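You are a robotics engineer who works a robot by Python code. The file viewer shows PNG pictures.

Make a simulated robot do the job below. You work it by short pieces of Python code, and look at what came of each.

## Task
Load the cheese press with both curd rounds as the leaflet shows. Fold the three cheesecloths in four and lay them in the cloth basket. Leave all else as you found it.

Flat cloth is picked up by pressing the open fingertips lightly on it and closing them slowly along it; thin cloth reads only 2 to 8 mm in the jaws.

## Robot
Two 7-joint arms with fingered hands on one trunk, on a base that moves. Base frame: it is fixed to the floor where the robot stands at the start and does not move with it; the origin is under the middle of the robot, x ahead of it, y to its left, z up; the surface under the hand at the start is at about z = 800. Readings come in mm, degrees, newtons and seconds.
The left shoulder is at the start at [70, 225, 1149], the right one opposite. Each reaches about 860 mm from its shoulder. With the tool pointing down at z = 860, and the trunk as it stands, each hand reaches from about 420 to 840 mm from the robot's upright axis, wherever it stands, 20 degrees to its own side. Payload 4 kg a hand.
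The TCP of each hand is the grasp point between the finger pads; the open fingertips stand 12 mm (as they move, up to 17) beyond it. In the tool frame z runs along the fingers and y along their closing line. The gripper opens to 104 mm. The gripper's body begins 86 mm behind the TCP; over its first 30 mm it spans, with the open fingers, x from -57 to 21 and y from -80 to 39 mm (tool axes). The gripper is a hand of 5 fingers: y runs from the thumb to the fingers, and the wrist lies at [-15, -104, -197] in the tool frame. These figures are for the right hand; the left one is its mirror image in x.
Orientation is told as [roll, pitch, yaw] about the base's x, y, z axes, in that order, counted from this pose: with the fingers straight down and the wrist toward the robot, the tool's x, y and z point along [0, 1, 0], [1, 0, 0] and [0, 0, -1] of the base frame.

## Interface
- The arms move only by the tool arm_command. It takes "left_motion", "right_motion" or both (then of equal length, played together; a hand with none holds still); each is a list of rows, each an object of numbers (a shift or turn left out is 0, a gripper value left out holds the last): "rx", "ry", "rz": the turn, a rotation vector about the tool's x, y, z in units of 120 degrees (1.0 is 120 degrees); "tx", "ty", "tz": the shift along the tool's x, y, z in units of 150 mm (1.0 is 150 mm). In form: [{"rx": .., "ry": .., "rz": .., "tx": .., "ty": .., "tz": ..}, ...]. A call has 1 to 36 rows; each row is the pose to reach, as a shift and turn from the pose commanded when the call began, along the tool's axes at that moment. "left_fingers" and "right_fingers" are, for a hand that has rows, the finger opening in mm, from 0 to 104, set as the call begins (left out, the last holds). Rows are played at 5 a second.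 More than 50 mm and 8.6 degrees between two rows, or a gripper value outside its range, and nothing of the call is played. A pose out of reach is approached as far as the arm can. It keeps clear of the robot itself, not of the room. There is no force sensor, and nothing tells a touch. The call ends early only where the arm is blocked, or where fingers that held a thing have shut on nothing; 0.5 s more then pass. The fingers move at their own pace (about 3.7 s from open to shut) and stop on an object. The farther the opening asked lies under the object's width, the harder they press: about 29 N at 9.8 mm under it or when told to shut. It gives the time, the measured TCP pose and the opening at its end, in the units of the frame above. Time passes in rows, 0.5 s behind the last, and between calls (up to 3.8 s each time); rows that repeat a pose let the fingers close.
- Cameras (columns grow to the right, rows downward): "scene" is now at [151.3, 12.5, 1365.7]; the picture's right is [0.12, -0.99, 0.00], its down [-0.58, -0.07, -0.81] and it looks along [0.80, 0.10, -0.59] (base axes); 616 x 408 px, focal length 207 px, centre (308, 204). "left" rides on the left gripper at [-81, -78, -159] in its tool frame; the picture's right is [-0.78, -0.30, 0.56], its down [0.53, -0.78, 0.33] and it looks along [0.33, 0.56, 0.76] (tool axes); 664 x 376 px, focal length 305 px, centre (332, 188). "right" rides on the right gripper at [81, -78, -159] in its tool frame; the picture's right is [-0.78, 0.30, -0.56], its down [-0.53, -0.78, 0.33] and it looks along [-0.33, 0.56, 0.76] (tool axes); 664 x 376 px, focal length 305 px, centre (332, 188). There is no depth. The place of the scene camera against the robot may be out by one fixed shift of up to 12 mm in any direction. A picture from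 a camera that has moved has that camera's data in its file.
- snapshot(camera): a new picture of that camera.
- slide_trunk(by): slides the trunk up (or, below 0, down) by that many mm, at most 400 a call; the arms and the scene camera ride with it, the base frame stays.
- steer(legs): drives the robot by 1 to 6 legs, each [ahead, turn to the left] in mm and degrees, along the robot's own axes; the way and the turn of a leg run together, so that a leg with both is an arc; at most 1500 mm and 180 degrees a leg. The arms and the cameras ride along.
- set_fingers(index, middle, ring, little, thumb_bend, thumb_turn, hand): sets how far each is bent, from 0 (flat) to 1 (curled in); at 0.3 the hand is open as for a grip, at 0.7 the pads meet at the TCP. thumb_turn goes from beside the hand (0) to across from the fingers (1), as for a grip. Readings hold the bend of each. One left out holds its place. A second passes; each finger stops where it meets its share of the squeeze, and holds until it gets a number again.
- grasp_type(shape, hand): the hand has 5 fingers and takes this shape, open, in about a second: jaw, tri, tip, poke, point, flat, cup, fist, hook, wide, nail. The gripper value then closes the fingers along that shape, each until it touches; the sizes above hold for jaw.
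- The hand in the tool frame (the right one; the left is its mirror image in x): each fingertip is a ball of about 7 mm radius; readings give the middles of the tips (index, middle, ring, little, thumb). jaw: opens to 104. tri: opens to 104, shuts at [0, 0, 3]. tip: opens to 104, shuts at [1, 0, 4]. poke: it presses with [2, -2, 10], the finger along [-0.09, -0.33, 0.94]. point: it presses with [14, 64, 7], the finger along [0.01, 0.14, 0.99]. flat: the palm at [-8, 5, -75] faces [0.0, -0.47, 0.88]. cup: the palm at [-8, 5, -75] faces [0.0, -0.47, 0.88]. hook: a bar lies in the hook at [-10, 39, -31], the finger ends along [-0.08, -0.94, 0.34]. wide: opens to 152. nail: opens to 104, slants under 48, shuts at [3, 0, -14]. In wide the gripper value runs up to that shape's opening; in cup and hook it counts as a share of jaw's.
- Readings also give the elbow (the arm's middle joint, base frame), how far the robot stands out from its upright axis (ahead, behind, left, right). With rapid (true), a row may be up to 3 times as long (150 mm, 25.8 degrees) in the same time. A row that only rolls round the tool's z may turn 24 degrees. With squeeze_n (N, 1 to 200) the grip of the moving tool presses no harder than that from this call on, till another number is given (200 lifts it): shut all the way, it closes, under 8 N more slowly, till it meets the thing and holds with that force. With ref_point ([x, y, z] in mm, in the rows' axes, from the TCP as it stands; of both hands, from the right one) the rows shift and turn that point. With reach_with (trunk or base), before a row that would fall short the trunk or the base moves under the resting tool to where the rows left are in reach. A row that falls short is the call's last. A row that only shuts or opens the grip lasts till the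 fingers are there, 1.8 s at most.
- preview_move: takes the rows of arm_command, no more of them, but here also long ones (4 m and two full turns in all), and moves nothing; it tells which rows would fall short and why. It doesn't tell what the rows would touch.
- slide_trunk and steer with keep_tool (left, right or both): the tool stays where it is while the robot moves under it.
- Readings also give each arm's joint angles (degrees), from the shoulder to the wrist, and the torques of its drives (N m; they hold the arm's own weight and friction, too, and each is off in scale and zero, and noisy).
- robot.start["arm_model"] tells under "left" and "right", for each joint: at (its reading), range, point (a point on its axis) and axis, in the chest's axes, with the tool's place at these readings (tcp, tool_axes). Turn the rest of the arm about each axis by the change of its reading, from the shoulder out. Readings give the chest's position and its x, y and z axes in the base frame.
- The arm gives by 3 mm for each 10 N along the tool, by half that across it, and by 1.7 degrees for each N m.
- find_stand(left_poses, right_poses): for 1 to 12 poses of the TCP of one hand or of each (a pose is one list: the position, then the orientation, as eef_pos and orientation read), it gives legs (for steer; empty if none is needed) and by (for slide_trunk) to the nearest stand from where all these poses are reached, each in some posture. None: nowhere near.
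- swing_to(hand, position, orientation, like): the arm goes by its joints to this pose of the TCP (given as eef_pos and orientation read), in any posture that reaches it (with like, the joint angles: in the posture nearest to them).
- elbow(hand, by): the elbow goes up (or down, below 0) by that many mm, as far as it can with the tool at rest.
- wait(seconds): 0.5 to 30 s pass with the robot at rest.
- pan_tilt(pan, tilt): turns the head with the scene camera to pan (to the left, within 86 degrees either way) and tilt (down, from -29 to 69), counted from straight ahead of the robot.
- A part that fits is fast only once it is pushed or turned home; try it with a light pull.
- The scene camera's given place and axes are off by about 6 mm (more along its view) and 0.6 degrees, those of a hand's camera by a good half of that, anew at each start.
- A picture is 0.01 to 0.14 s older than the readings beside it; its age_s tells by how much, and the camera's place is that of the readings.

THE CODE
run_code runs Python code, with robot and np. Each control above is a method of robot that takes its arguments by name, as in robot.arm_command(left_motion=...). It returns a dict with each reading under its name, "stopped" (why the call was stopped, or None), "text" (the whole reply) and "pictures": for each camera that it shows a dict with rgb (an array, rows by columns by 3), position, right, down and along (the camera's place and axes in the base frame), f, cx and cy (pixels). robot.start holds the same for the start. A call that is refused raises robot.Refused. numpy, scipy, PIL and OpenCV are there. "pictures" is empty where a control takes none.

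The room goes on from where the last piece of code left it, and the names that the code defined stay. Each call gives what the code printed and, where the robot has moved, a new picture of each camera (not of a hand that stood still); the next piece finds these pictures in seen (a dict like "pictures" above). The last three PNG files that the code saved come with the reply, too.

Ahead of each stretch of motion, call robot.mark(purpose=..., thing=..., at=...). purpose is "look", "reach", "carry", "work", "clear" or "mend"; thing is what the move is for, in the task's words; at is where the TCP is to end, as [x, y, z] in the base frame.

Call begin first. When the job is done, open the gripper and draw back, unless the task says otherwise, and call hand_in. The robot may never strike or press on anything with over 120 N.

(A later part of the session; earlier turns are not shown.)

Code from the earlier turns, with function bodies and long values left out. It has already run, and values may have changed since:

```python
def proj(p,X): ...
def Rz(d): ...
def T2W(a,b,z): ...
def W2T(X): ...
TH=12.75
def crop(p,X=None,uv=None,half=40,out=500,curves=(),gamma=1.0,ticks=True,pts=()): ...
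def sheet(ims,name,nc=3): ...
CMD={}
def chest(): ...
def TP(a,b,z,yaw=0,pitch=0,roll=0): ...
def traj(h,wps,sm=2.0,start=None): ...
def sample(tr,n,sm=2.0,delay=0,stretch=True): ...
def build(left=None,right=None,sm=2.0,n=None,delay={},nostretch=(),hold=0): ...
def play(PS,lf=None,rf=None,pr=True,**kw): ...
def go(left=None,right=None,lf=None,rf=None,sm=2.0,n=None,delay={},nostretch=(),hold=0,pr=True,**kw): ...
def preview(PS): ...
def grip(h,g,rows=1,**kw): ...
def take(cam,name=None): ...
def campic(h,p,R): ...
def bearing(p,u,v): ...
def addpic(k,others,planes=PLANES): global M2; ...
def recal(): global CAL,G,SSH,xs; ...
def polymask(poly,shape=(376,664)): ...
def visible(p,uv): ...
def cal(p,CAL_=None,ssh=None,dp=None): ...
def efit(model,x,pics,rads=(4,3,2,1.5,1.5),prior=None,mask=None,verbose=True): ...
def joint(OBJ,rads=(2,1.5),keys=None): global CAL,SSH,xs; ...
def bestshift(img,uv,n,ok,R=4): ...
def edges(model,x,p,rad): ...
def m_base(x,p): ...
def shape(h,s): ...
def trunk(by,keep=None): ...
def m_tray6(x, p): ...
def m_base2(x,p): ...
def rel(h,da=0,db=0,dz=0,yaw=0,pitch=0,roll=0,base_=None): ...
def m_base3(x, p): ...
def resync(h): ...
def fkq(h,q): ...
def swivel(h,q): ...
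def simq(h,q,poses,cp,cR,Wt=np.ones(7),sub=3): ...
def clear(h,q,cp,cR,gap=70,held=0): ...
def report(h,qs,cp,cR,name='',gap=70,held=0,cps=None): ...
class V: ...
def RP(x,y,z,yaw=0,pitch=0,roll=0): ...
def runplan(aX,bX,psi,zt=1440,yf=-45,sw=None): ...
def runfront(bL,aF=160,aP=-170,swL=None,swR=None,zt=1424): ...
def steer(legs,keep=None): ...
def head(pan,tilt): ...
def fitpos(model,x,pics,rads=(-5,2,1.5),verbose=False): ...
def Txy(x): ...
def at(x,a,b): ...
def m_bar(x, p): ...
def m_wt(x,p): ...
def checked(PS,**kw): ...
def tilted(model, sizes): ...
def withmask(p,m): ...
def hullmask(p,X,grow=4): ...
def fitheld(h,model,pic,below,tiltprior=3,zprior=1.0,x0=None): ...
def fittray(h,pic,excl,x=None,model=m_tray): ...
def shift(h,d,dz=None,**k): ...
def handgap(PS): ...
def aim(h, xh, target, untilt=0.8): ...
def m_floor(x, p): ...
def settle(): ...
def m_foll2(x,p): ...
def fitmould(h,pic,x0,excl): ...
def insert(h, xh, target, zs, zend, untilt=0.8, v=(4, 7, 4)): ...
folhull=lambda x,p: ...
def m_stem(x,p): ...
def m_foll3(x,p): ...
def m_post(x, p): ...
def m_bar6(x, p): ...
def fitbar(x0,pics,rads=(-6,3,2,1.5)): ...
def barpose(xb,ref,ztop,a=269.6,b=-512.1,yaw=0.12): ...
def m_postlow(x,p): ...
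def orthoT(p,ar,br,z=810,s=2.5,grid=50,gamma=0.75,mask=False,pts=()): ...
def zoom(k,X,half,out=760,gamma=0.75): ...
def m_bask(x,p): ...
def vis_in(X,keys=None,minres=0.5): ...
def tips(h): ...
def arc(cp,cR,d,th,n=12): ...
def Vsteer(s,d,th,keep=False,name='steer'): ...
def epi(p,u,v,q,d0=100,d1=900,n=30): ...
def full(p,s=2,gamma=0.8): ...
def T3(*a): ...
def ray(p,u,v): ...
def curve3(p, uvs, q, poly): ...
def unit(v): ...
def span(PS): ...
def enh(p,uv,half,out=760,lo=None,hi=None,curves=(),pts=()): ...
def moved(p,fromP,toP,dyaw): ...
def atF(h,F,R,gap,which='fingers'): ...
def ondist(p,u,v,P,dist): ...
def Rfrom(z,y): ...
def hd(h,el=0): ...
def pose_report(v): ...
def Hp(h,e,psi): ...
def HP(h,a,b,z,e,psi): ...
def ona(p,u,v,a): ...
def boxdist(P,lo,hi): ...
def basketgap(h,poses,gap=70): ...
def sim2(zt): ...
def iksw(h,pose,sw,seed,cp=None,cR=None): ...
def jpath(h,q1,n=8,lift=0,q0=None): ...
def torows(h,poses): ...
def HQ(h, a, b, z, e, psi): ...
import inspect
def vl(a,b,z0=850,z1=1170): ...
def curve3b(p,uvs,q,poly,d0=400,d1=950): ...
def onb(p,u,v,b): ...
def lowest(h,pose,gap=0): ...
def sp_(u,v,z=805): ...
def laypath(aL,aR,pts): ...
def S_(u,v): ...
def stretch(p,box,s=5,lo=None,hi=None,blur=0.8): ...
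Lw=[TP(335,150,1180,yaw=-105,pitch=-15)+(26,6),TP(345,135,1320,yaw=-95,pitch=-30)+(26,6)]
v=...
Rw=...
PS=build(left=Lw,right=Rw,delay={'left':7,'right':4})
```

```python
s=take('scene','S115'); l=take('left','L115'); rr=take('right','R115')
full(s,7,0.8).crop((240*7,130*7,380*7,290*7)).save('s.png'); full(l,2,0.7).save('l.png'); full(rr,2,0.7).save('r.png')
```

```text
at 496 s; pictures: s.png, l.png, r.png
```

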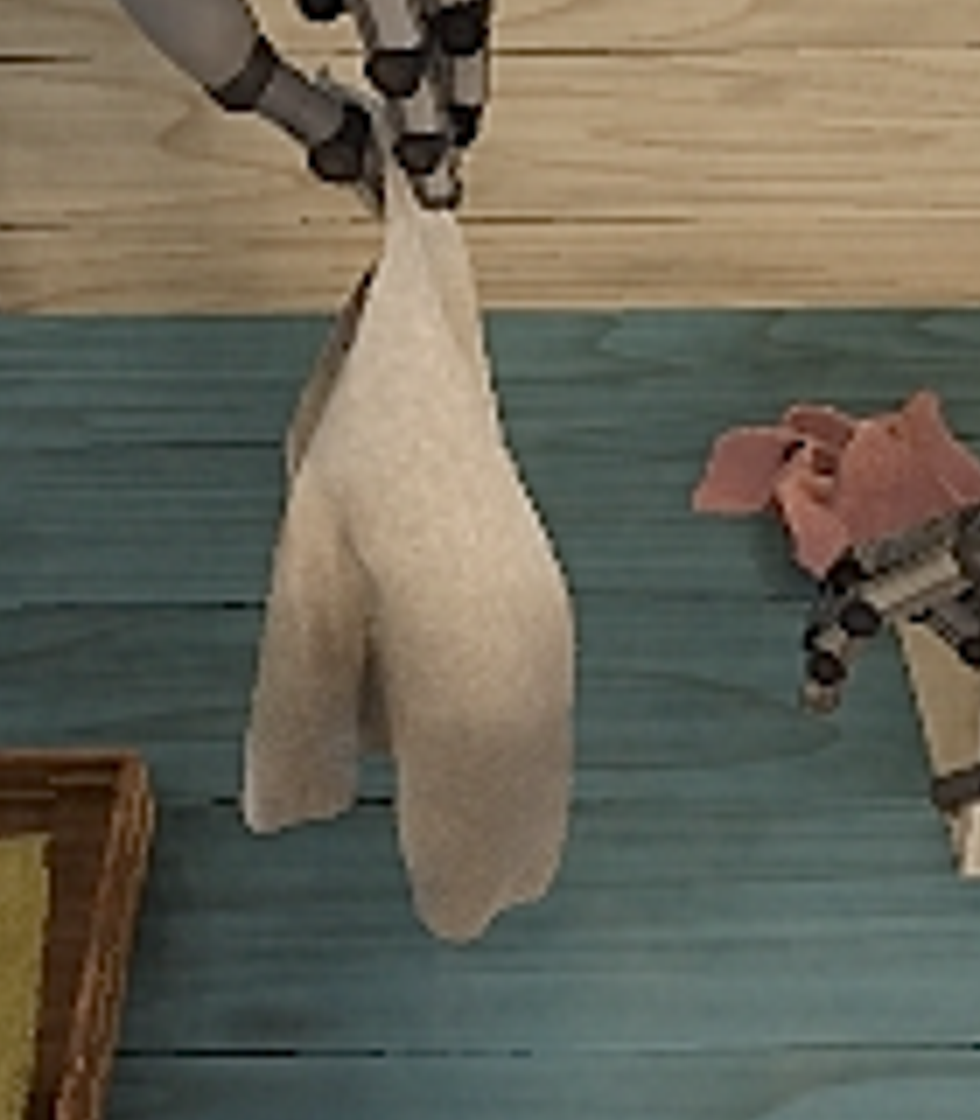

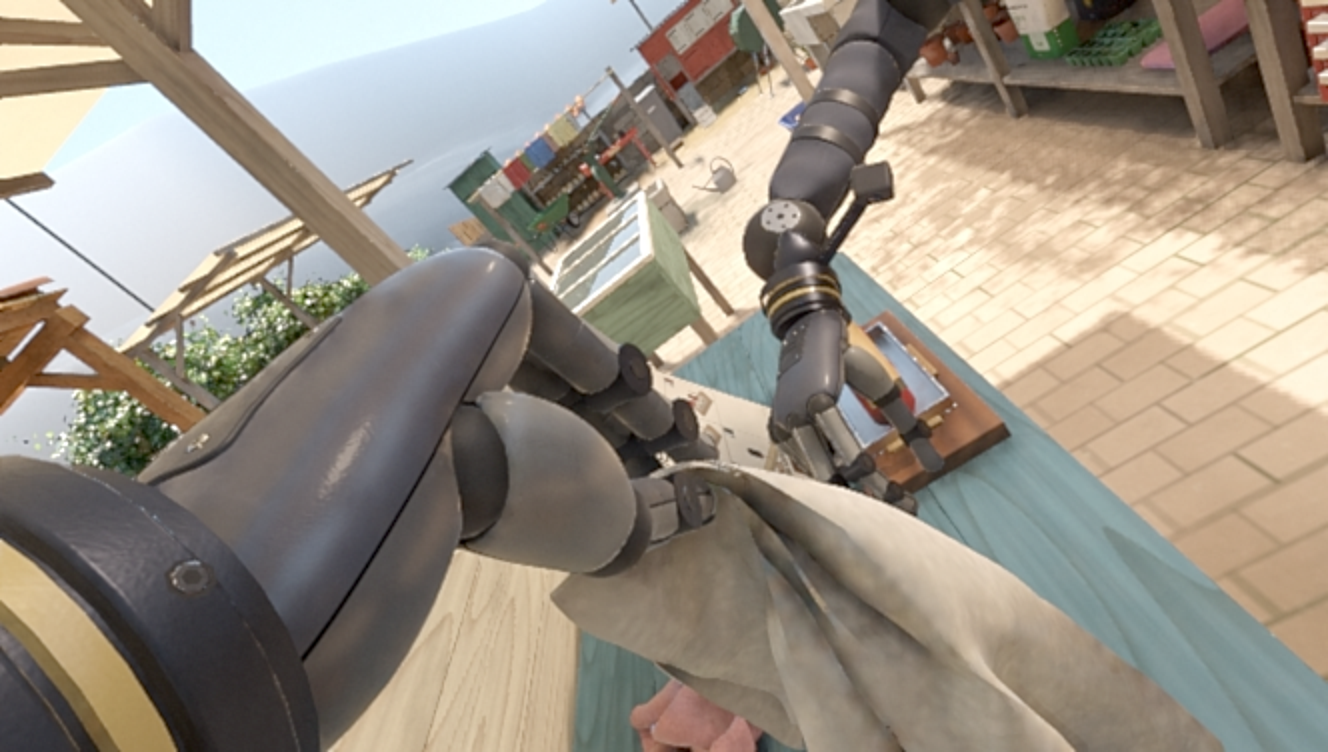

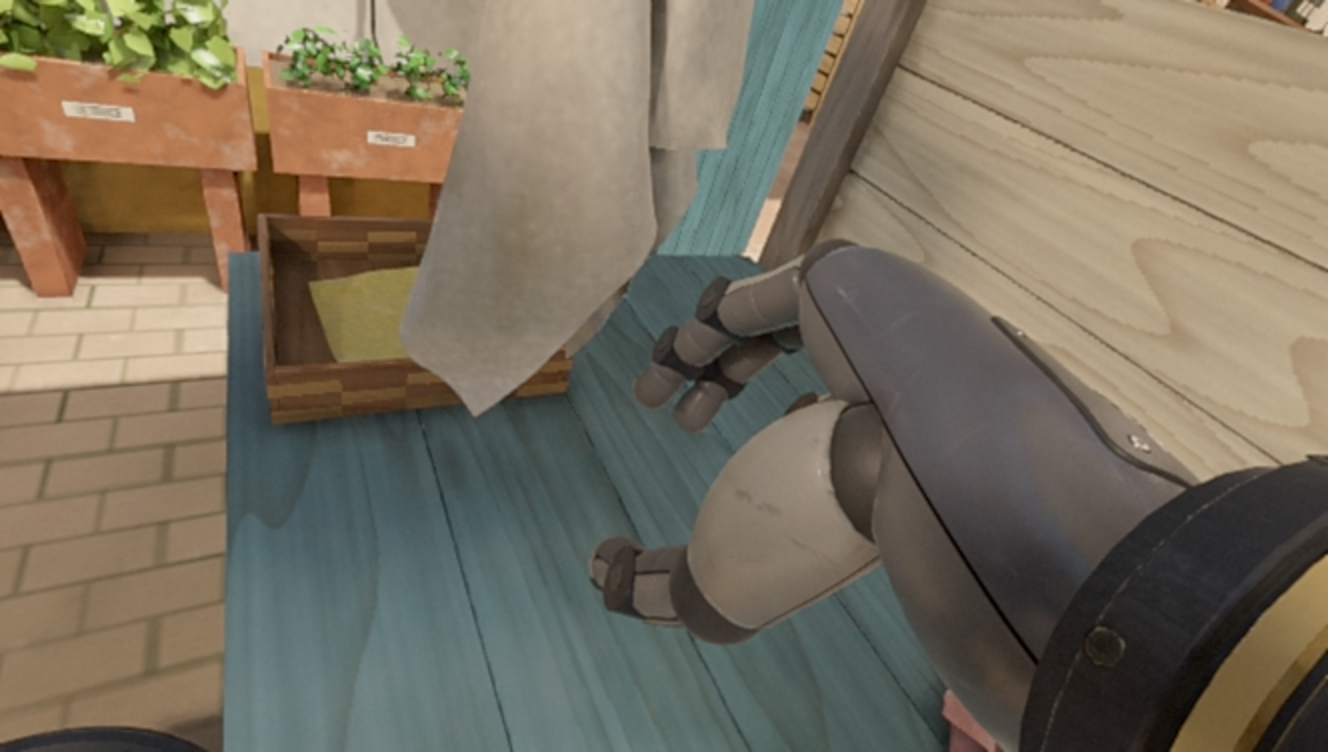

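```python
print(W2T(rr['position']).round(),W2T(l['position']).round())
print('bottom right',T3((s,319.3,257.9),(rr,238,208)))
for uv in [(363,74),(376,0),(326,74),(348,75),(328,128)]:
    print(uv,[onb(rr,*uv,b).round() for b in (70,100,130,160)])
cur=[[T2W(*onb(rr,*uv,b)) for b in np.linspace(40,200,5)] for uv in [(363,74),(376,0),(326,74)]]
a_=crop(l,uv=(350,310),half=90,out=800,curves=cur,gamma=0.6,pts=cur[0]); b_=crop(s,uv=(300,195),half=45,out=800,curves=cur,gamma=0.7,pts=cur[0])
sheet([a_,b_],'a1.png',2)
stretch(rr,(290,0,400,150),7,70,190).save('a2.png')
```

```text
[ 203. -137. 1240.] [ 282.  292. 1419.]
bottom right (array([ 277.71,   89.26, 1010.32]), np.float64(0.3))
(363, 74) [array([ 362.,   70., 1168.]), array([ 385.,  100., 1158.]), array([ 408.,  130., 1148.]), array([ 431.,  160., 1137.])]
(376, 0) [array([ 352.,   70., 1221.]), array([ 373.,  100., 1218.]), array([ 395.,  130., 1215.]), array([ 417.,  160., 1213.])]
(326, 74) [array([ 328.,   70., 1165.]), array([ 346.,  100., 1154.]), array([ 364.,  130., 1143.]), array([ 382.,  160., 1132.])]
(348, 75) [array([ 348.,   70., 1166.]), array([ 369.,  100., 1155.]), array([ 390.,  130., 1145.]), array([ 411.,  160., 1134.])]
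(328, 128) [array([ 344.,   70., 1117.]), array([ 364.,  100., 1099.]), array([ 385.,  130., 1082.]), array([ 405.,  160., 1064.])]
at 496 s; pictures: a1.png, a2.png
```

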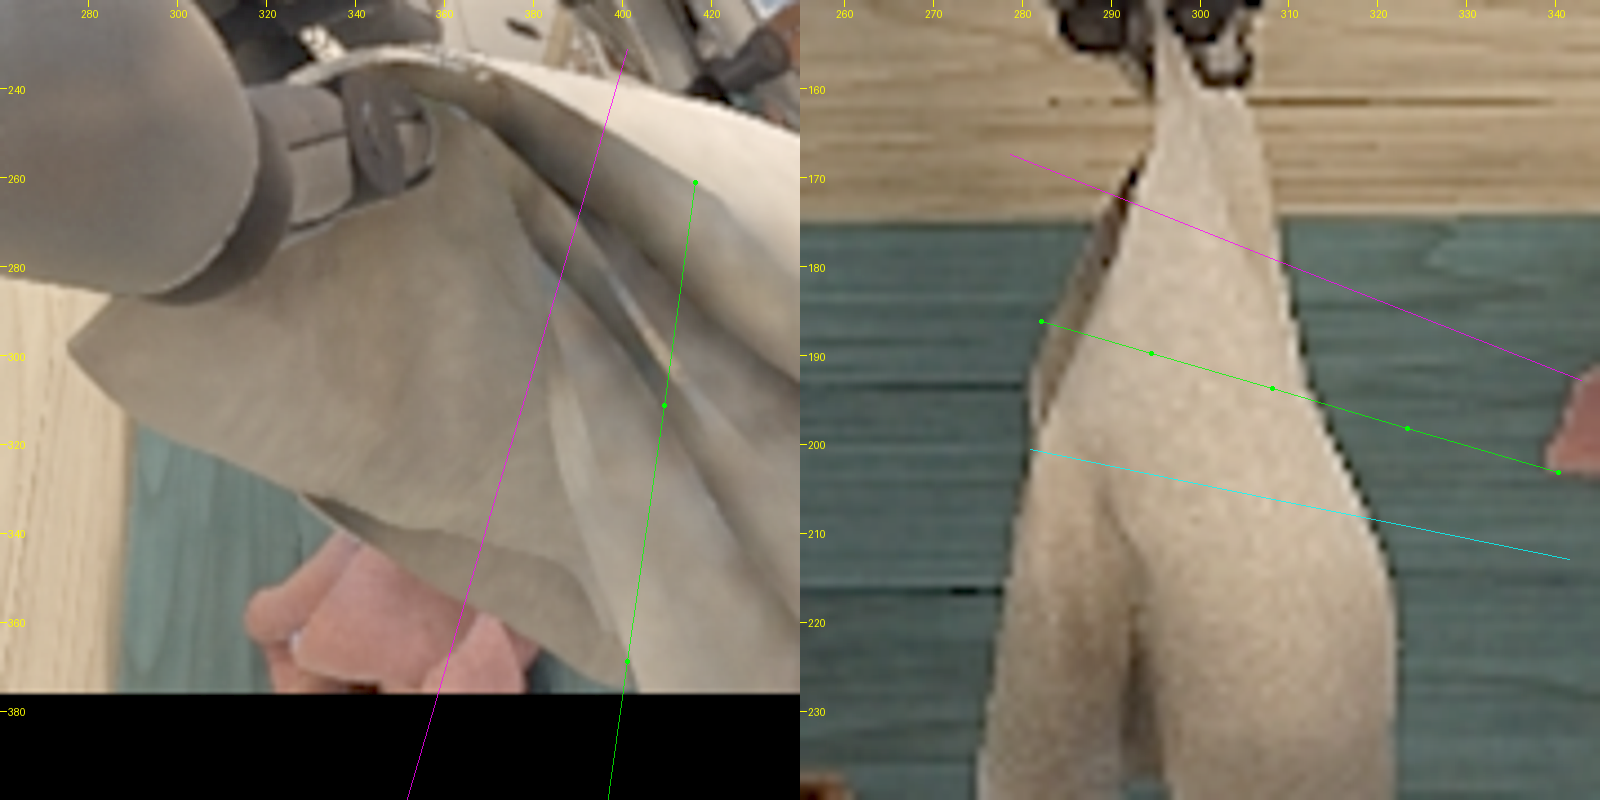

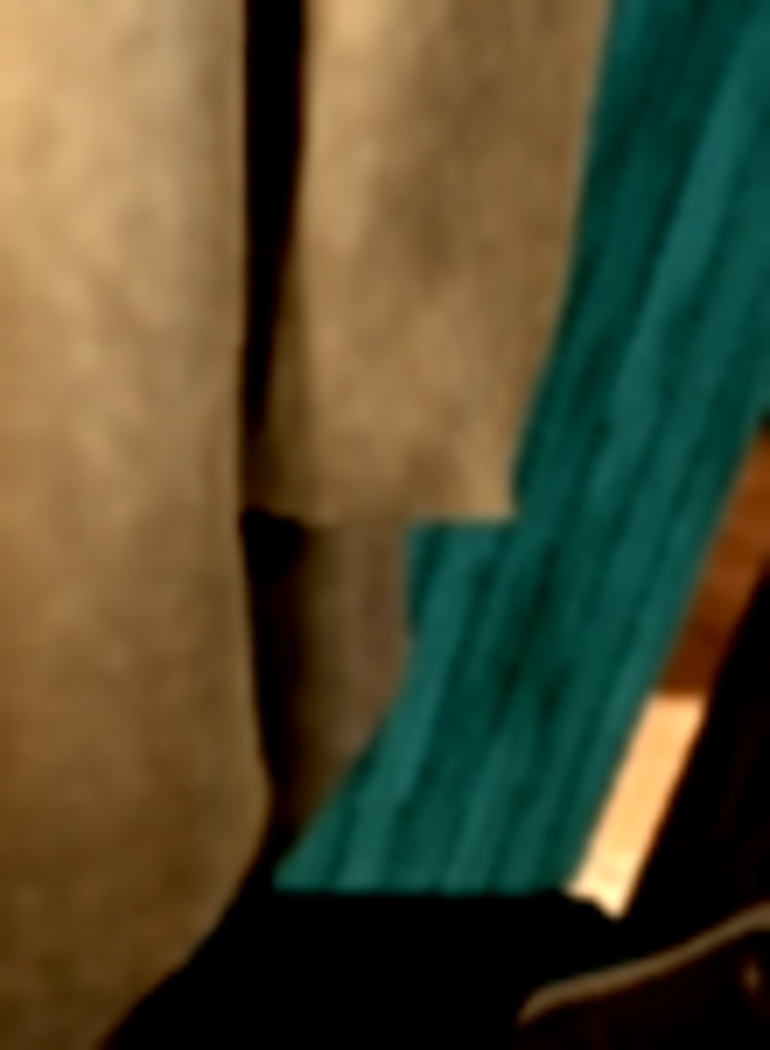

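```python
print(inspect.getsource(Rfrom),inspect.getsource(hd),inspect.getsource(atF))
def RPose(a,b,z,head_,el,tilt=0):
    zz=np.array([np.cos(np.radians(head_))*np.cos(np.radians(el)),np.sin(np.radians(head_))*np.cos(np.radians(el)),np.sin(np.radians(el))])
    y=np.array([np.sin(np.radians(head_)),-np.cos(np.radians(head_)),0.]); x=np.cross(y,zz)
    return (T2W(a,b,z),Rz(TH)@np.c_[x,y,zz]@Rz(tilt))
for yaw,b0 in [(-135,170),(-145,170),(-155,170),(-145,120)]:
    v=V('left'); v.go([TP(335,b0,1320,yaw=yaw,pitch=-25)],'l %d'%yaw); pose_report(v)
    d=Rz(yaw+95)@np.array([57-15,-13,0]); hh=180+yaw+95-5
    F=np.array([335,b0,1167])+d
    u=np.array([np.cos(np.radians(hh)),np.sin(np.radians(hh)),0])
    for el in (0,-15):
        v=V('right'); v.go([RPose(*(F-80*u),hh,el),RPose(*F,hh,el)],'  r %d %d'%(hh,el)); pose_report(v)
```

```text
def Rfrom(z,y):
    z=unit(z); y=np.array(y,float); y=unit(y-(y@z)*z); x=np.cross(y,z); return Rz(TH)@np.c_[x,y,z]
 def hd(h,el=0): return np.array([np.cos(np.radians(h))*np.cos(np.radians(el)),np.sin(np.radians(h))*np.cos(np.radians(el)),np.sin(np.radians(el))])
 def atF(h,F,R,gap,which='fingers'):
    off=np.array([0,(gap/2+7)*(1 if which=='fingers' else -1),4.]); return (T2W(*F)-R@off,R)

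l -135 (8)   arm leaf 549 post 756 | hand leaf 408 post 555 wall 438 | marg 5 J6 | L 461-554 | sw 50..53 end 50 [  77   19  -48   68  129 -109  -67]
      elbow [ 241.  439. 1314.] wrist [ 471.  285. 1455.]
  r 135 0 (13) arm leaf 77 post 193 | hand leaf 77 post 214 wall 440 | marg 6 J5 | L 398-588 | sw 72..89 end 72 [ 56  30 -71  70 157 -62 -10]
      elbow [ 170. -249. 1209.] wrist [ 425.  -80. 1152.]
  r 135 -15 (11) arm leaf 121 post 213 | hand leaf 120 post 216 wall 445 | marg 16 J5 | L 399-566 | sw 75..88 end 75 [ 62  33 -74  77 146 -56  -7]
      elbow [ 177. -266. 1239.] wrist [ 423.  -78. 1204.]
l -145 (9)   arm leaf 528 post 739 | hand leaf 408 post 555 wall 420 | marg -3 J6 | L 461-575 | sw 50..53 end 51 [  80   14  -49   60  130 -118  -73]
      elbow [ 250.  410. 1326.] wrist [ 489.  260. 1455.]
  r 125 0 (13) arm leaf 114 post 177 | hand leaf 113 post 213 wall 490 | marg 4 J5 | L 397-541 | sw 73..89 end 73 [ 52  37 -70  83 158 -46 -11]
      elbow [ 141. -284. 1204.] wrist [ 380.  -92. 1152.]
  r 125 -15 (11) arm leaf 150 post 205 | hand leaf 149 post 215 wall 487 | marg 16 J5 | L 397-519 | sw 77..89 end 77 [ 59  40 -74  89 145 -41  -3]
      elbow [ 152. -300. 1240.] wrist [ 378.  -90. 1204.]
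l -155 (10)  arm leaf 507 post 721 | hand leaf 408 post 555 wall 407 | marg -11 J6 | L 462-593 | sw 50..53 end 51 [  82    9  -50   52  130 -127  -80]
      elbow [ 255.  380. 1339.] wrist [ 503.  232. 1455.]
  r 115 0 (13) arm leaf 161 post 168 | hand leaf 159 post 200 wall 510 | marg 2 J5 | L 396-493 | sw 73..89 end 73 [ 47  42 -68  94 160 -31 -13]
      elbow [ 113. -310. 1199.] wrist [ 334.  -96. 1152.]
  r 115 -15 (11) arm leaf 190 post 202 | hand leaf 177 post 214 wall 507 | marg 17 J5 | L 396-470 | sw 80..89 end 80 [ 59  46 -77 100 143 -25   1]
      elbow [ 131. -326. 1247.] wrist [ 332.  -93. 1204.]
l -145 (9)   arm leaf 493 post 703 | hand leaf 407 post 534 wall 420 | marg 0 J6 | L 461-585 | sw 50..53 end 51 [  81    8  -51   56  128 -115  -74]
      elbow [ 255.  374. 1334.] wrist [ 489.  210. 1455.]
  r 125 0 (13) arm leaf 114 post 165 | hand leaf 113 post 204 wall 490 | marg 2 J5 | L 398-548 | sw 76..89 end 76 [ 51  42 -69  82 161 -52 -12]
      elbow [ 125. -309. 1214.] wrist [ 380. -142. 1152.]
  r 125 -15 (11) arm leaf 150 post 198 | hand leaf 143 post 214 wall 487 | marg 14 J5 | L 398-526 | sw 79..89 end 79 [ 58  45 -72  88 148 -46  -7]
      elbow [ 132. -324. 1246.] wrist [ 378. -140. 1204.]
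at 496 s; pictures: none, as the robot has not moved
```

```python
for a0,b0,z0,yaw,pitch,roll in [(320,150,1240,-135,-10,0),(320,150,1240,-140,-20,0),(300,150,1240,-140,-20,-20),(300,150,1240,-140,-20,20),(290,150,1280,-140,-30,-20),(290,200,1260,-140,-20,-25)]:
    v=V('left'); v.go([TP(a0,b0,z0,yaw=yaw,pitch=pitch,roll=roll)],'l %d %d %d'%(yaw,pitch,roll)); pose_report(v)
```

```text
l -135 -10 0 (8) arm leaf 495 post 686 | hand leaf 388 post 504 wall 482 | marg 12 J6 | L 459-514 | sw 53..58 end 58 [  74   21  -56   80  117 -102  -68]
      elbow [ 234.  447. 1295.] wrist [ 428.  236. 1416.]
l -140 -20 0 (8) arm leaf 479 post 685 | hand leaf 393 post 509 wall 453 | marg 8 J6 | L 460-539 | sw 52..54 end 54 [  72   18  -53   73  123 -107  -74]
      elbow [ 235.  433. 1281.] wrist [ 457.  245. 1390.]
l -140 -20 -20 (10) arm leaf 425 post 638 | hand leaf 388 post 503 wall 435 | marg -3 J6 | L 461-569 | sw 53..58 end 58 [  75   10  -59   62  127 -119  -65]
      elbow [ 247.  386. 1295.] wrist [ 475.  190. 1374.]
l -140 -20 20 (8) arm leaf 530 post 711 | hand leaf 404 post 516 wall 519 | marg 24 J6 | L 456-466 | sw 52..53 end 52 [ 62  29 -46  94 120 -90 -79]
      elbow [ 197.  493. 1243.] wrist [ 391.  296. 1383.]
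l -140 -30 -20 (10) arm leaf 440 post 656 | hand leaf 407 post 528 wall 429 | marg -4 J6 | L 461-572 | sw 52..53 end 53 [  74   10  -54   61  135 -120  -61]
      elbow [ 247.  386. 1292.] wrist [ 481.  204. 1384.]
l -140 -20 -25 (10) arm leaf 460 post 673 | hand leaf 407 post 548 wall 437 | marg -9 J6 | L 461-558 | sw 53..58 end 58 [  75   15  -58   66  132 -124  -59]
      elbow [ 243.  416. 1297.] wrist [ 473.  227. 1386.]
at 496 s; pictures: none, as the robot has not moved
```

```python
Lp=TP(310,160,1255,yaw=-140,pitch=-25,roll=15)
F=np.array([338,112,1105.]); Rp=RPose(*(F-105*hd(128,-12)),128,-12)
PS=build(left=[Lp+(24,5)],right=[Rp+(24,6.5)])
print(len(PS['left']),handgap(PS),W2T(Rp[0]).round())
robot.mark(purpose='mend',thing='white cheesecloth: take a corner with the right hand',at=[float(x) for x in T2W(*F)])
r_=checked(PS)
```

```text
11 168.0789474681782 [ 401.   31. 1127.]
left(11)     arm leaf 529 post 723 | hand leaf 407 post 533 wall 488 | marg 18 J6 | L 456-496 | sw 50..53 end 50 [ 64  26 -45  86 125 -97 -77]
right(11)    arm leaf 95 post 175 | hand leaf 93 post 211 wall 470 | marg 11 J5 | L 398-567 | sw 77..89 end 77 [ 57  37 -70  63 153 -66 -17]
t 498.1 chest [-168.8, 90.4, 1371.6] hd 12.13
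left T [ 310.1  160.1 1255.1] oriT [  14.9  -25.3 -140. ] err [0.1 0.1 0.1] gap 0.0 q [ 64  26 -45  86 125 -96 -78] elbT [ 206  481 1252]
right T [ 401.    30.4 1126.5] oriT [78.2 -0.1 38. ] err [-0.2 -0.6 -0.3] gap 44.8 q [ 52  35 -58  62 142 -69 -12] elbT [ 146 -278 1206]
at 498 s; pictures: scene, right, left
```

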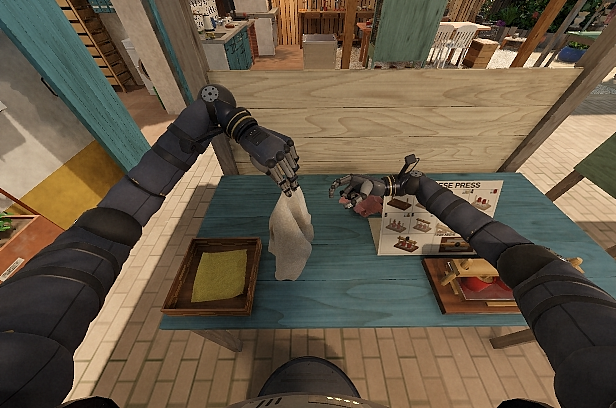

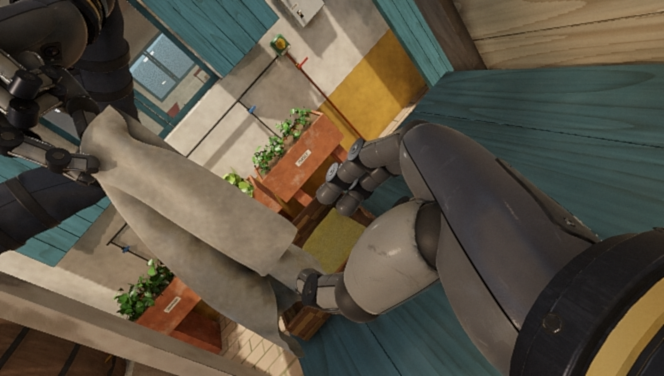

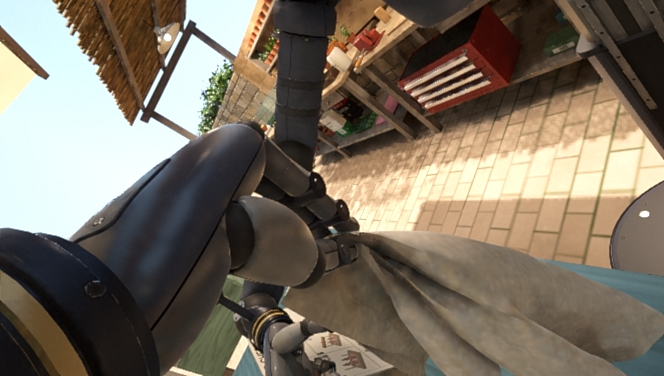

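```python
s=take('scene','S116'); l=take('left','L116'); rr=take('right','R116')
full(s,7,0.8).crop((240*7,160*7,380*7,300*7)).save('s.png'); full(l,2,0.7).save('l.png'); full(rr,2,0.7).save('r.png')
```

```text
at 499 s; pictures: s.png, l.png, r.png
```

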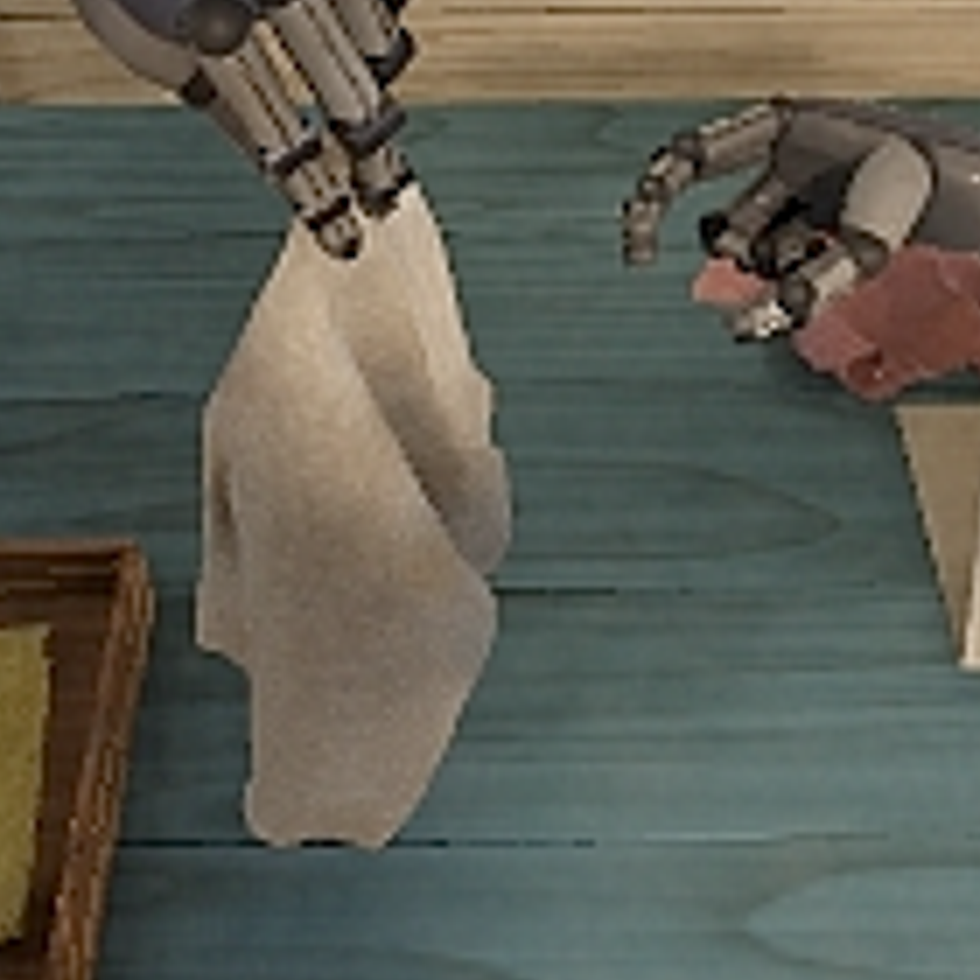

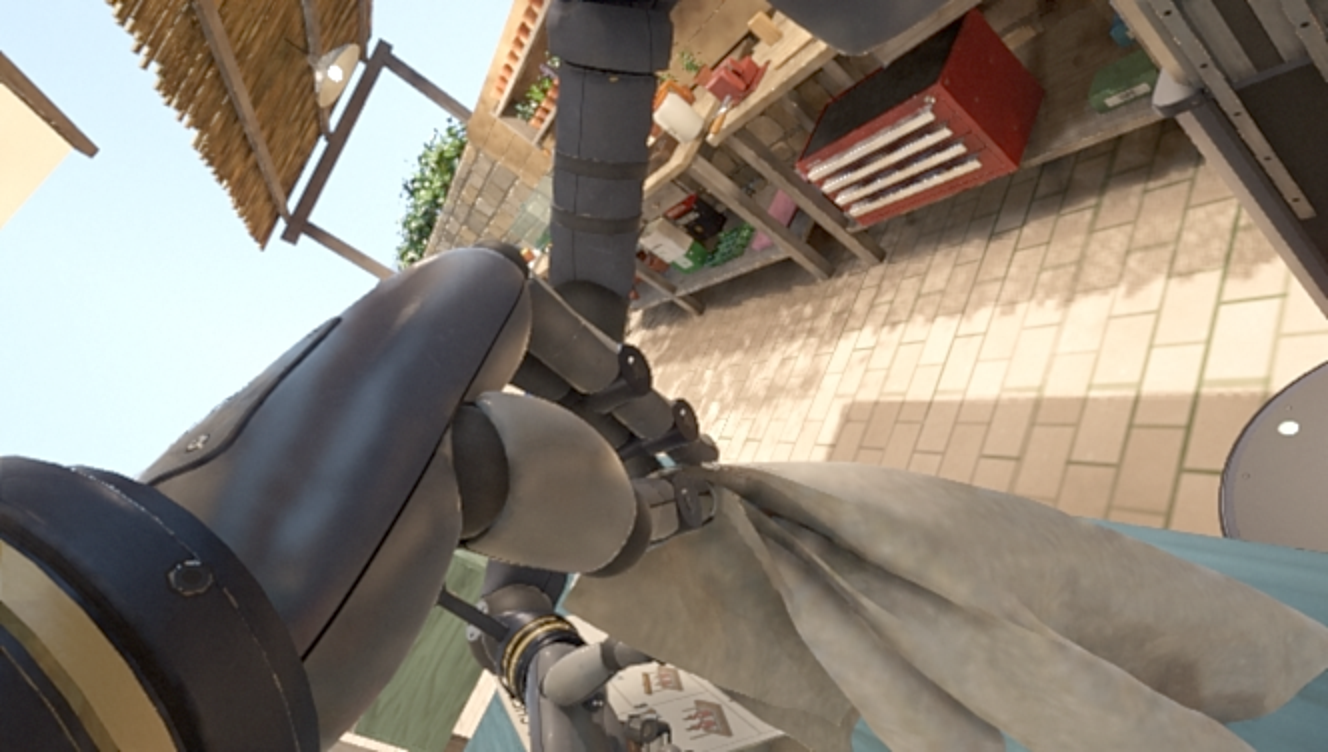

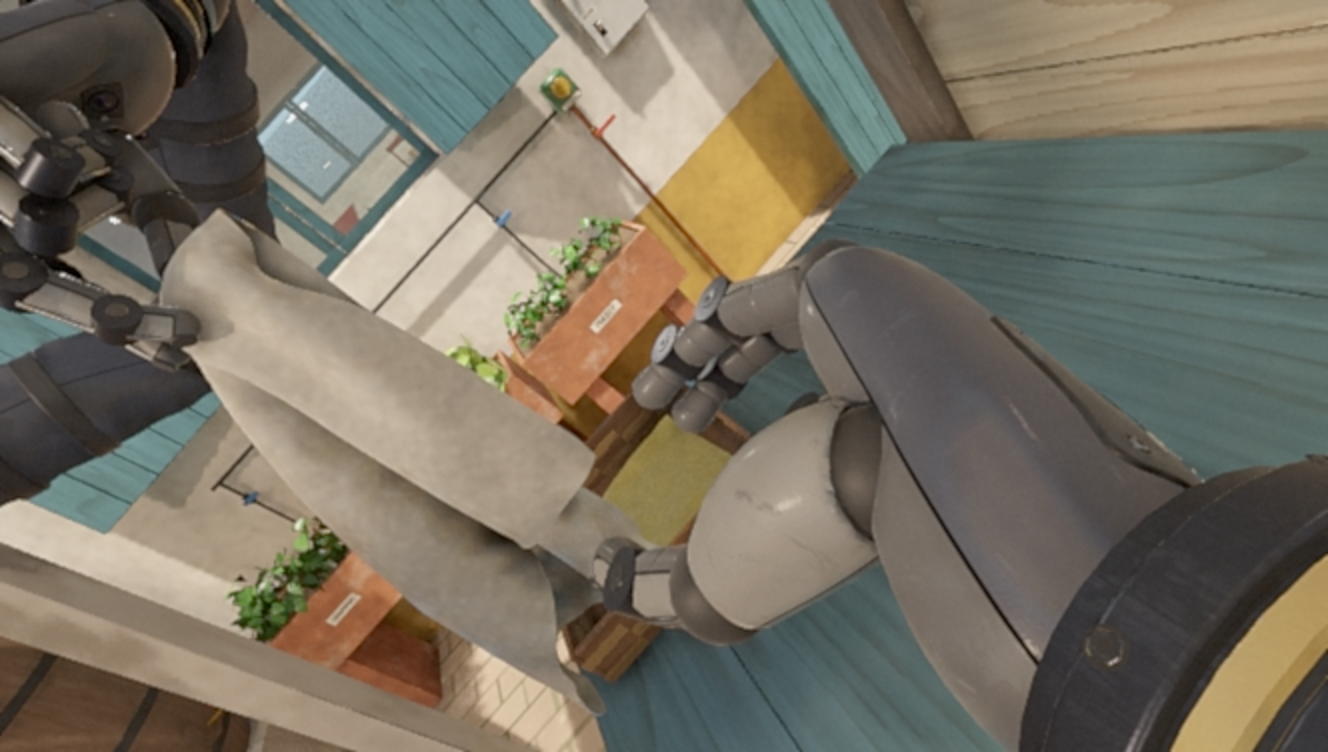

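```python
uvs=[(298.5,228.5),(282,254),(262.5,274),(260,202),(215,170)]
cur=[epi(rr,u,v,s,200,420) for u,v in uvs]
a_=crop(s,uv=(300,215),half=32,out=700,curves=cur,gamma=0.7); b_=crop(l,uv=(370,320),half=90,out=700,curves=cur,gamma=0.6)
sheet([a_,b_],'a1.png',2)
stretch(rr,(80,90,340,370),4,50,190).save('a2.png')
```

```text
at 499 s; pictures: a1.png, a2.png
```

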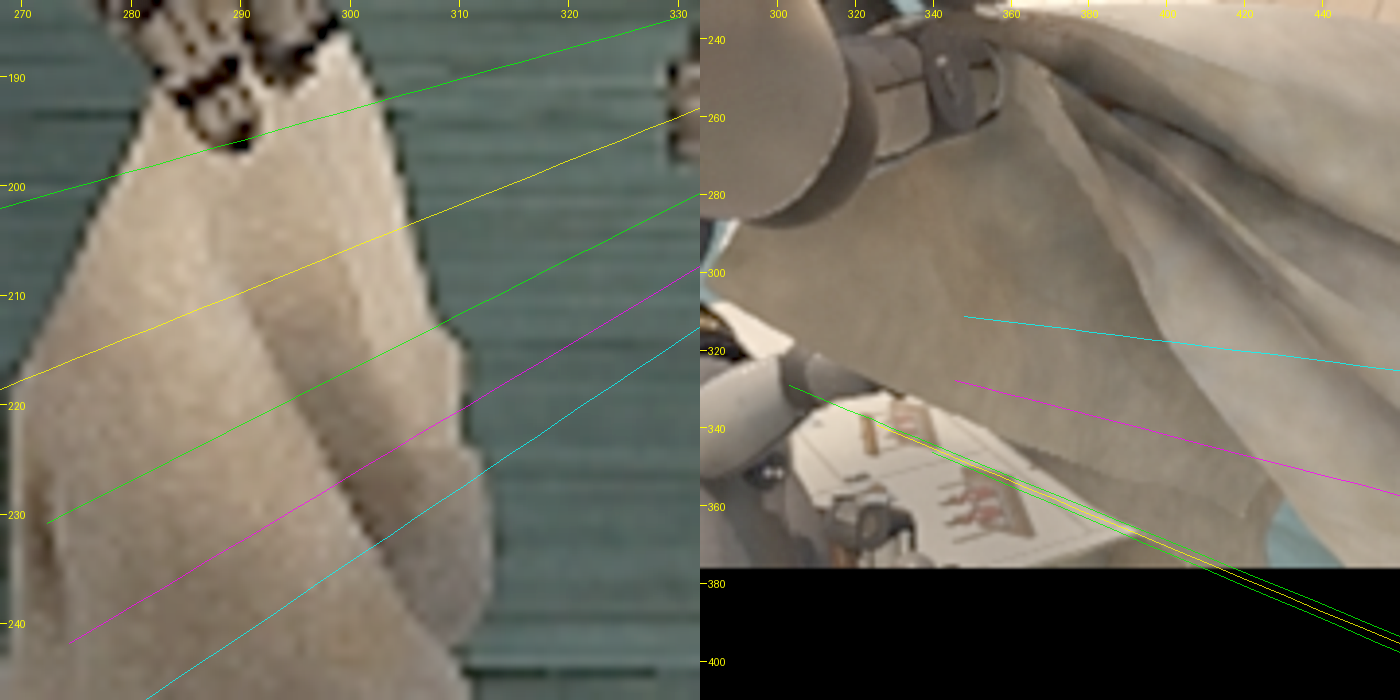

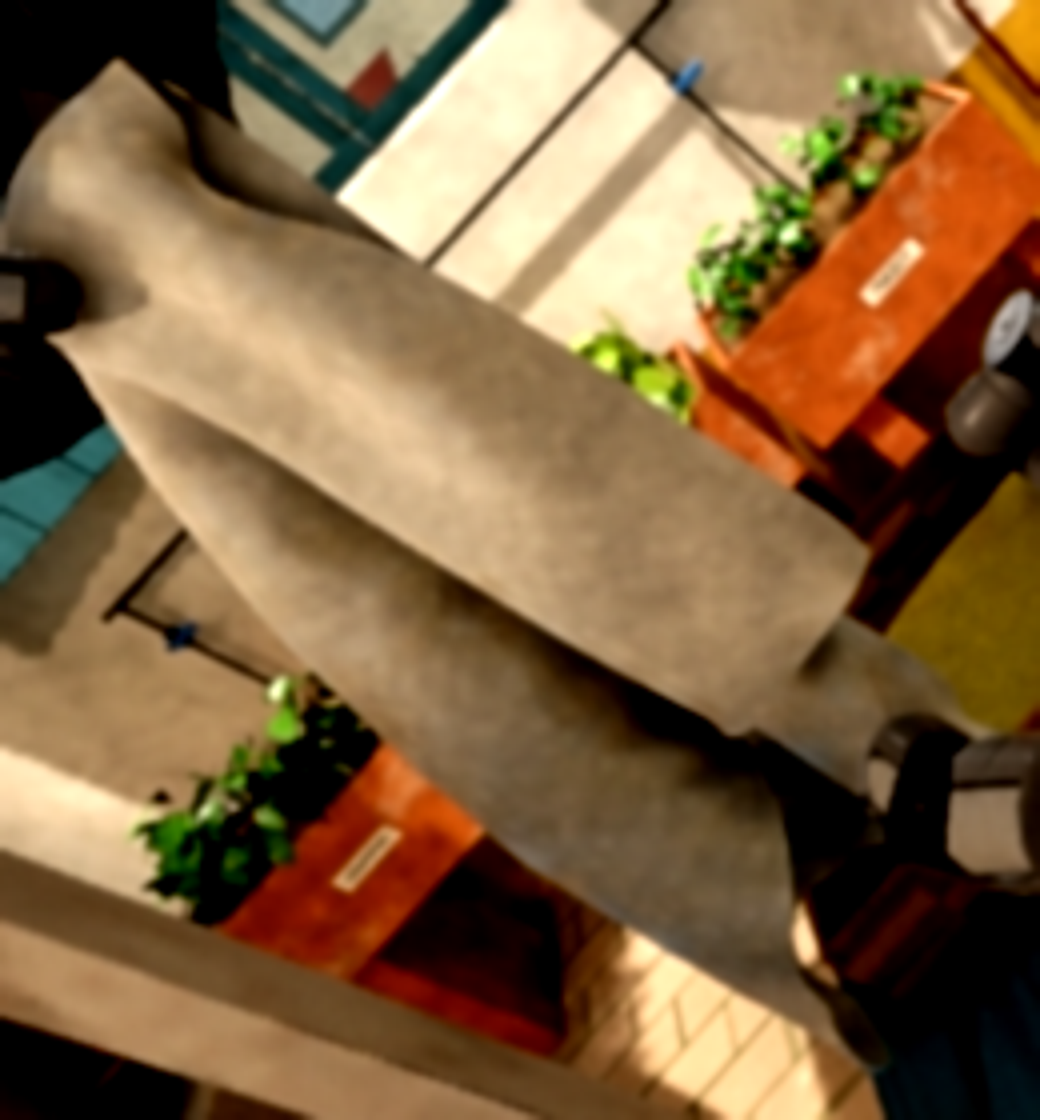

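```python
print('corner',T3((rr,298.5,228.5),(s,309.7,213.5)),T3((rr,298.5,228.5),(l,412,377)))
print('top edge',T3((rr,260,202),(s,305.3,203.5)),T3((rr,260,202),(l,393,366)),T3((rr,215,170),(s,302.7,192.3)))
print('side',T3((rr,282,254),(s,310,220.3)),T3((rr,282,254),(l,431,352)))
print('side end',T3((rr,262.5,274),(s,304,231)),T3((rr,262.5,274),(s,309.5,227.5)),T3((rr,262.5,274),(s,303,224)))
cur=[epi(l,420,363,rr,200,400),epi(l,426,366,rr,200,400),epi(s,303,224,rr,450,700),epi(s,310,224,rr,450,700),epi(s,310,220,rr,450,700)]
crop(rr,uv=(280,250),half=60,out=900,curves=cur,gamma=0.7).save('a1.png')
print(W2T(rr['position']).round(),W2T(l['position']).round())
```

```text
corner (array([ 377.54,  116.96, 1095.7 ]), np.float64(2.2)) (array([ 380.42,  109.18, 1101.79]), np.float64(0.1))
top edge (array([ 375.57,  128.19, 1138.7 ]), np.float64(0.2)) (array([ 375.81,  123.18, 1140.46]), np.float64(0.7)) (array([ 373.29,  134.29, 1184.83]), np.float64(0.0))
side (array([ 351.58,  115.34, 1093.54]), np.float64(0.3)) (array([ 352.89,  113.18, 1094.58]), np.float64(1.1))
side end (array([ 320.04,  132.07, 1085.54]), np.float64(0.9)) (array([ 325.81,  116.87, 1094.19]), np.float64(0.7)) (array([ 328.66,  129.81, 1094.15]), np.float64(10.3))
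[ 422. -130. 1237.] [ 336.  334. 1343.]
at 499 s; pictures: a1.png
```

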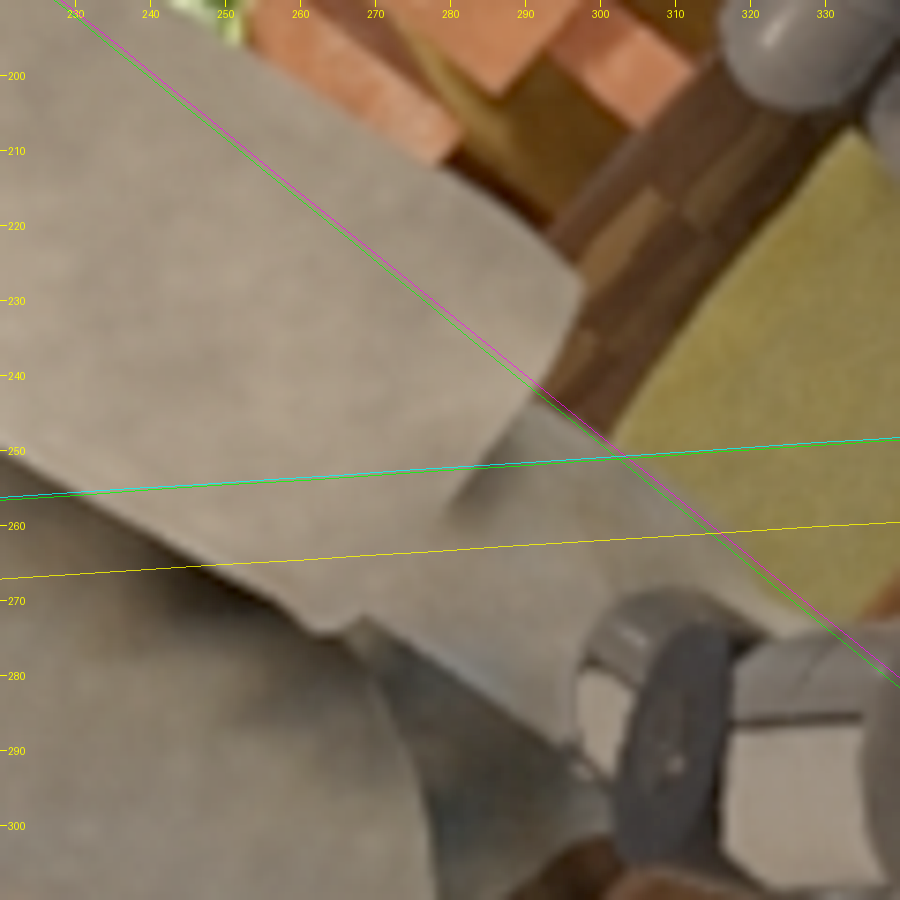

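```python
F=np.array([363,118.5,1116.]); hh,el=139,-10
Pg=RPose(*(F-3*hd(hh,el)),hh,el,10); Pp=RPose(*(F-55*hd(hh,el)+[3,3,0]),hh,el,8)
PS=build(right=[Pp+(20,5),Pg+(14,5)],sm=1.5)
print(len(PS['right']),handgap(PS))
r_=checked(PS,rf=58)
```

```text
9 117.57726710357034
right(9)     arm leaf 76 post 171 | hand leaf 75 post 236 wall 430 | marg 22 J5 | L 563-596 | sw 67..68 end 68 [ 55  27 -66  64 138 -68  -1]
t 501.6 chest [-168.9, 90.6, 1371.0] hd 12.13
right T [ 364.9  116.6 1116.5] oriT [79.7  9.8 47.2] err [-0.3  0.1 -0. ] gap 56.4 q [ 55  27 -66  65 138 -68  -1] elbT [ 173 -238 1205]
at 502 s; pictures: scene, right
```

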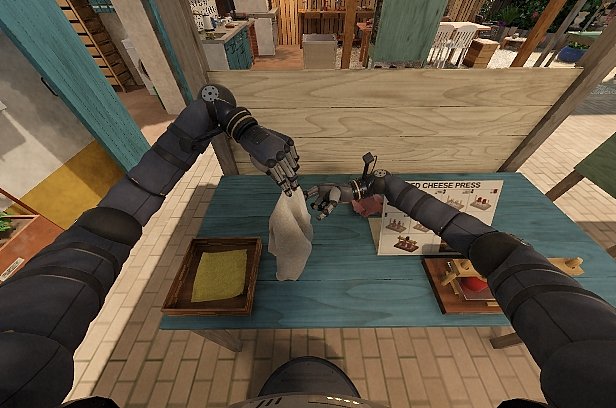

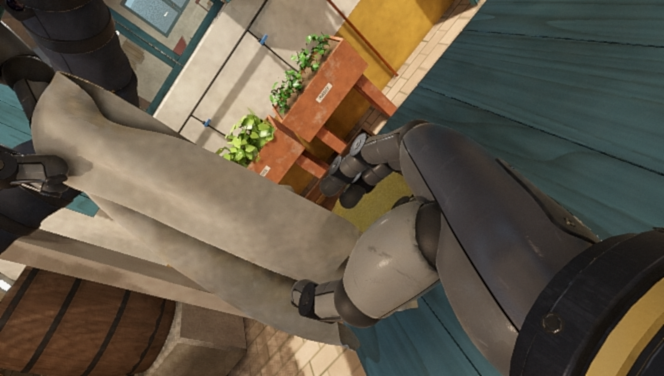

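```python
s=take('scene','S117'); l=take('left','L117'); rr=take('right','R117')
a_=crop(s,X=CMD['right'][0],half=35,out=700,gamma=0.7,pts=[T2W(*F)]); b_=crop(rr,X=CMD['right'][0],half=110,out=700,gamma=0.7,pts=[T2W(*F)]); c_=crop(l,uv=(380,320),half=70,out=700,gamma=0.6,pts=[T2W(*F)])
sheet([a_,b_,c_],'a1.png',3)
```

```text
at 502 s; pictures: none, as the robot has not moved
```

```python
sheet([a_,b_,c_],'g117.png',3)
```

```text
at 502 s; pictures: none, as the robot has not moved
```

```python
sheet([x.resize((640,640)) for x in (a_,b_,c_)],'a1.png',3)
```

```text
at 502 s; pictures: a1.png
```

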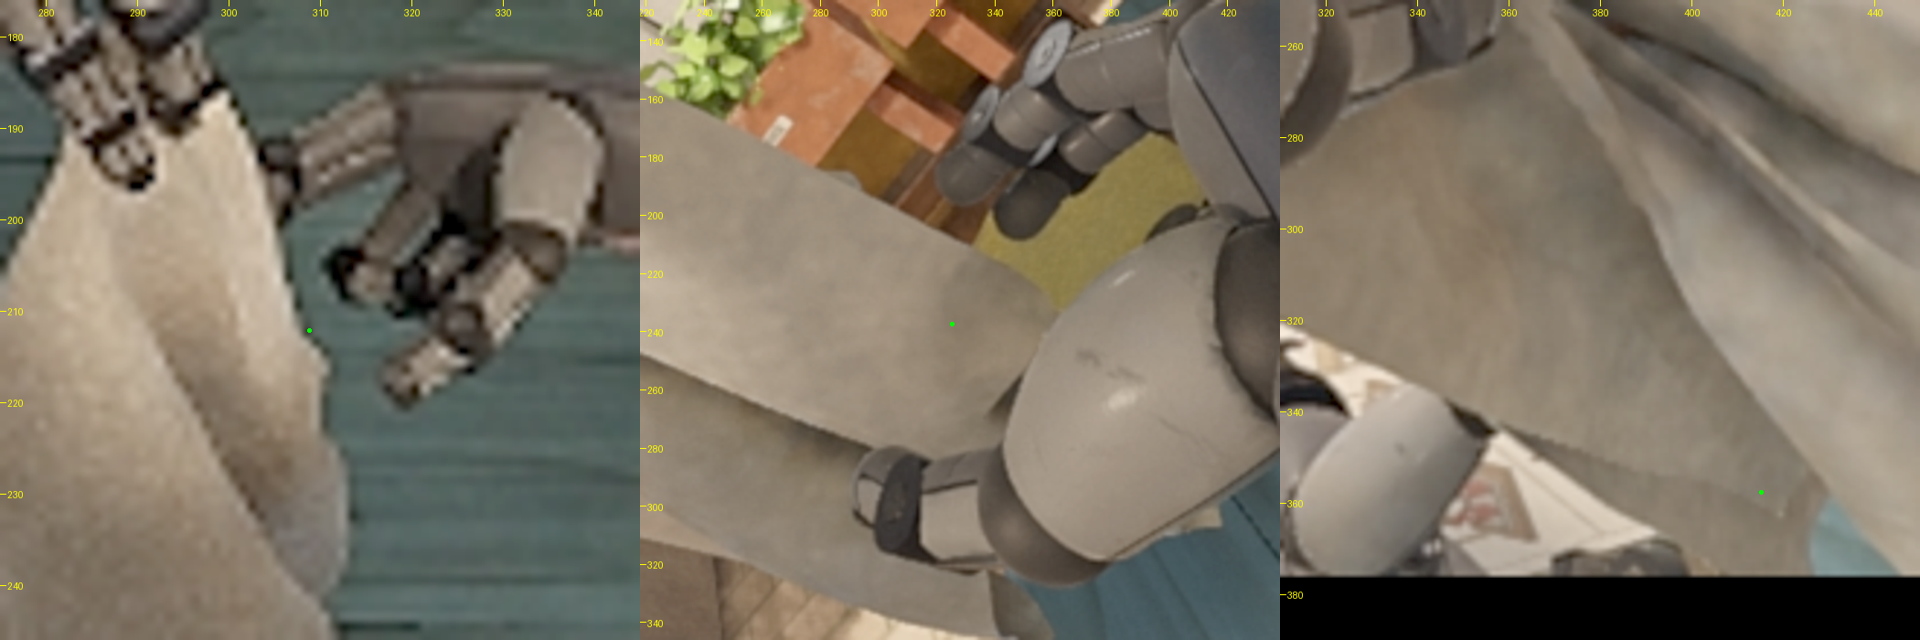

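```python
r_=grip('right',0,rows=10,squeeze_n=15); print(np.array(r_['right_fingertips']))
```

```text
t 506.7 chest [-168.9, 90.5, 1371.0] hd 12.13
right T [ 365.   116.5 1116.8] oriT [79.7  9.8 47.2] err [-0.2 -0.   0.3] gap 0.0 q [ 55  27 -66  65 138 -68  -1] elbT [ 173 -238 1205]
[[  8.3   0.9   4.6]
 [ -6.9   0.3   4.4]
 [-25.6  -5.6 -65.5]
 [-36.8  -5.  -71.9]
 [ -1.3  -9.2   3.6]]
at 507 s; pictures: scene, right
```

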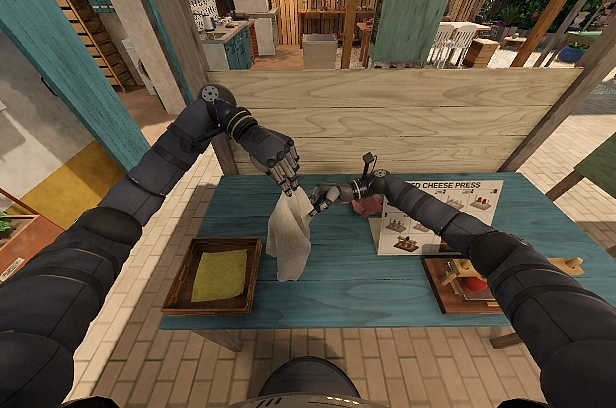

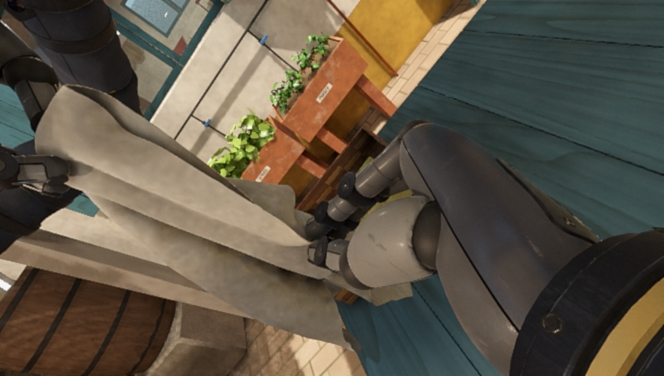

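```python
s=take('scene','S118'); l=take('left','L118'); rr=take('right','R118')
a_=crop(s,X=CMD['right'][0],half=30,out=640,gamma=0.7); b_=crop(rr,X=CMD['right'][0],half=80,out=640,gamma=0.7); c_=crop(l,uv=(400,330),half=50,out=640,gamma=0.6)
sheet([a_,b_,c_],'a1.png',3)
```

```text
at 507 s; pictures: a1.png
```

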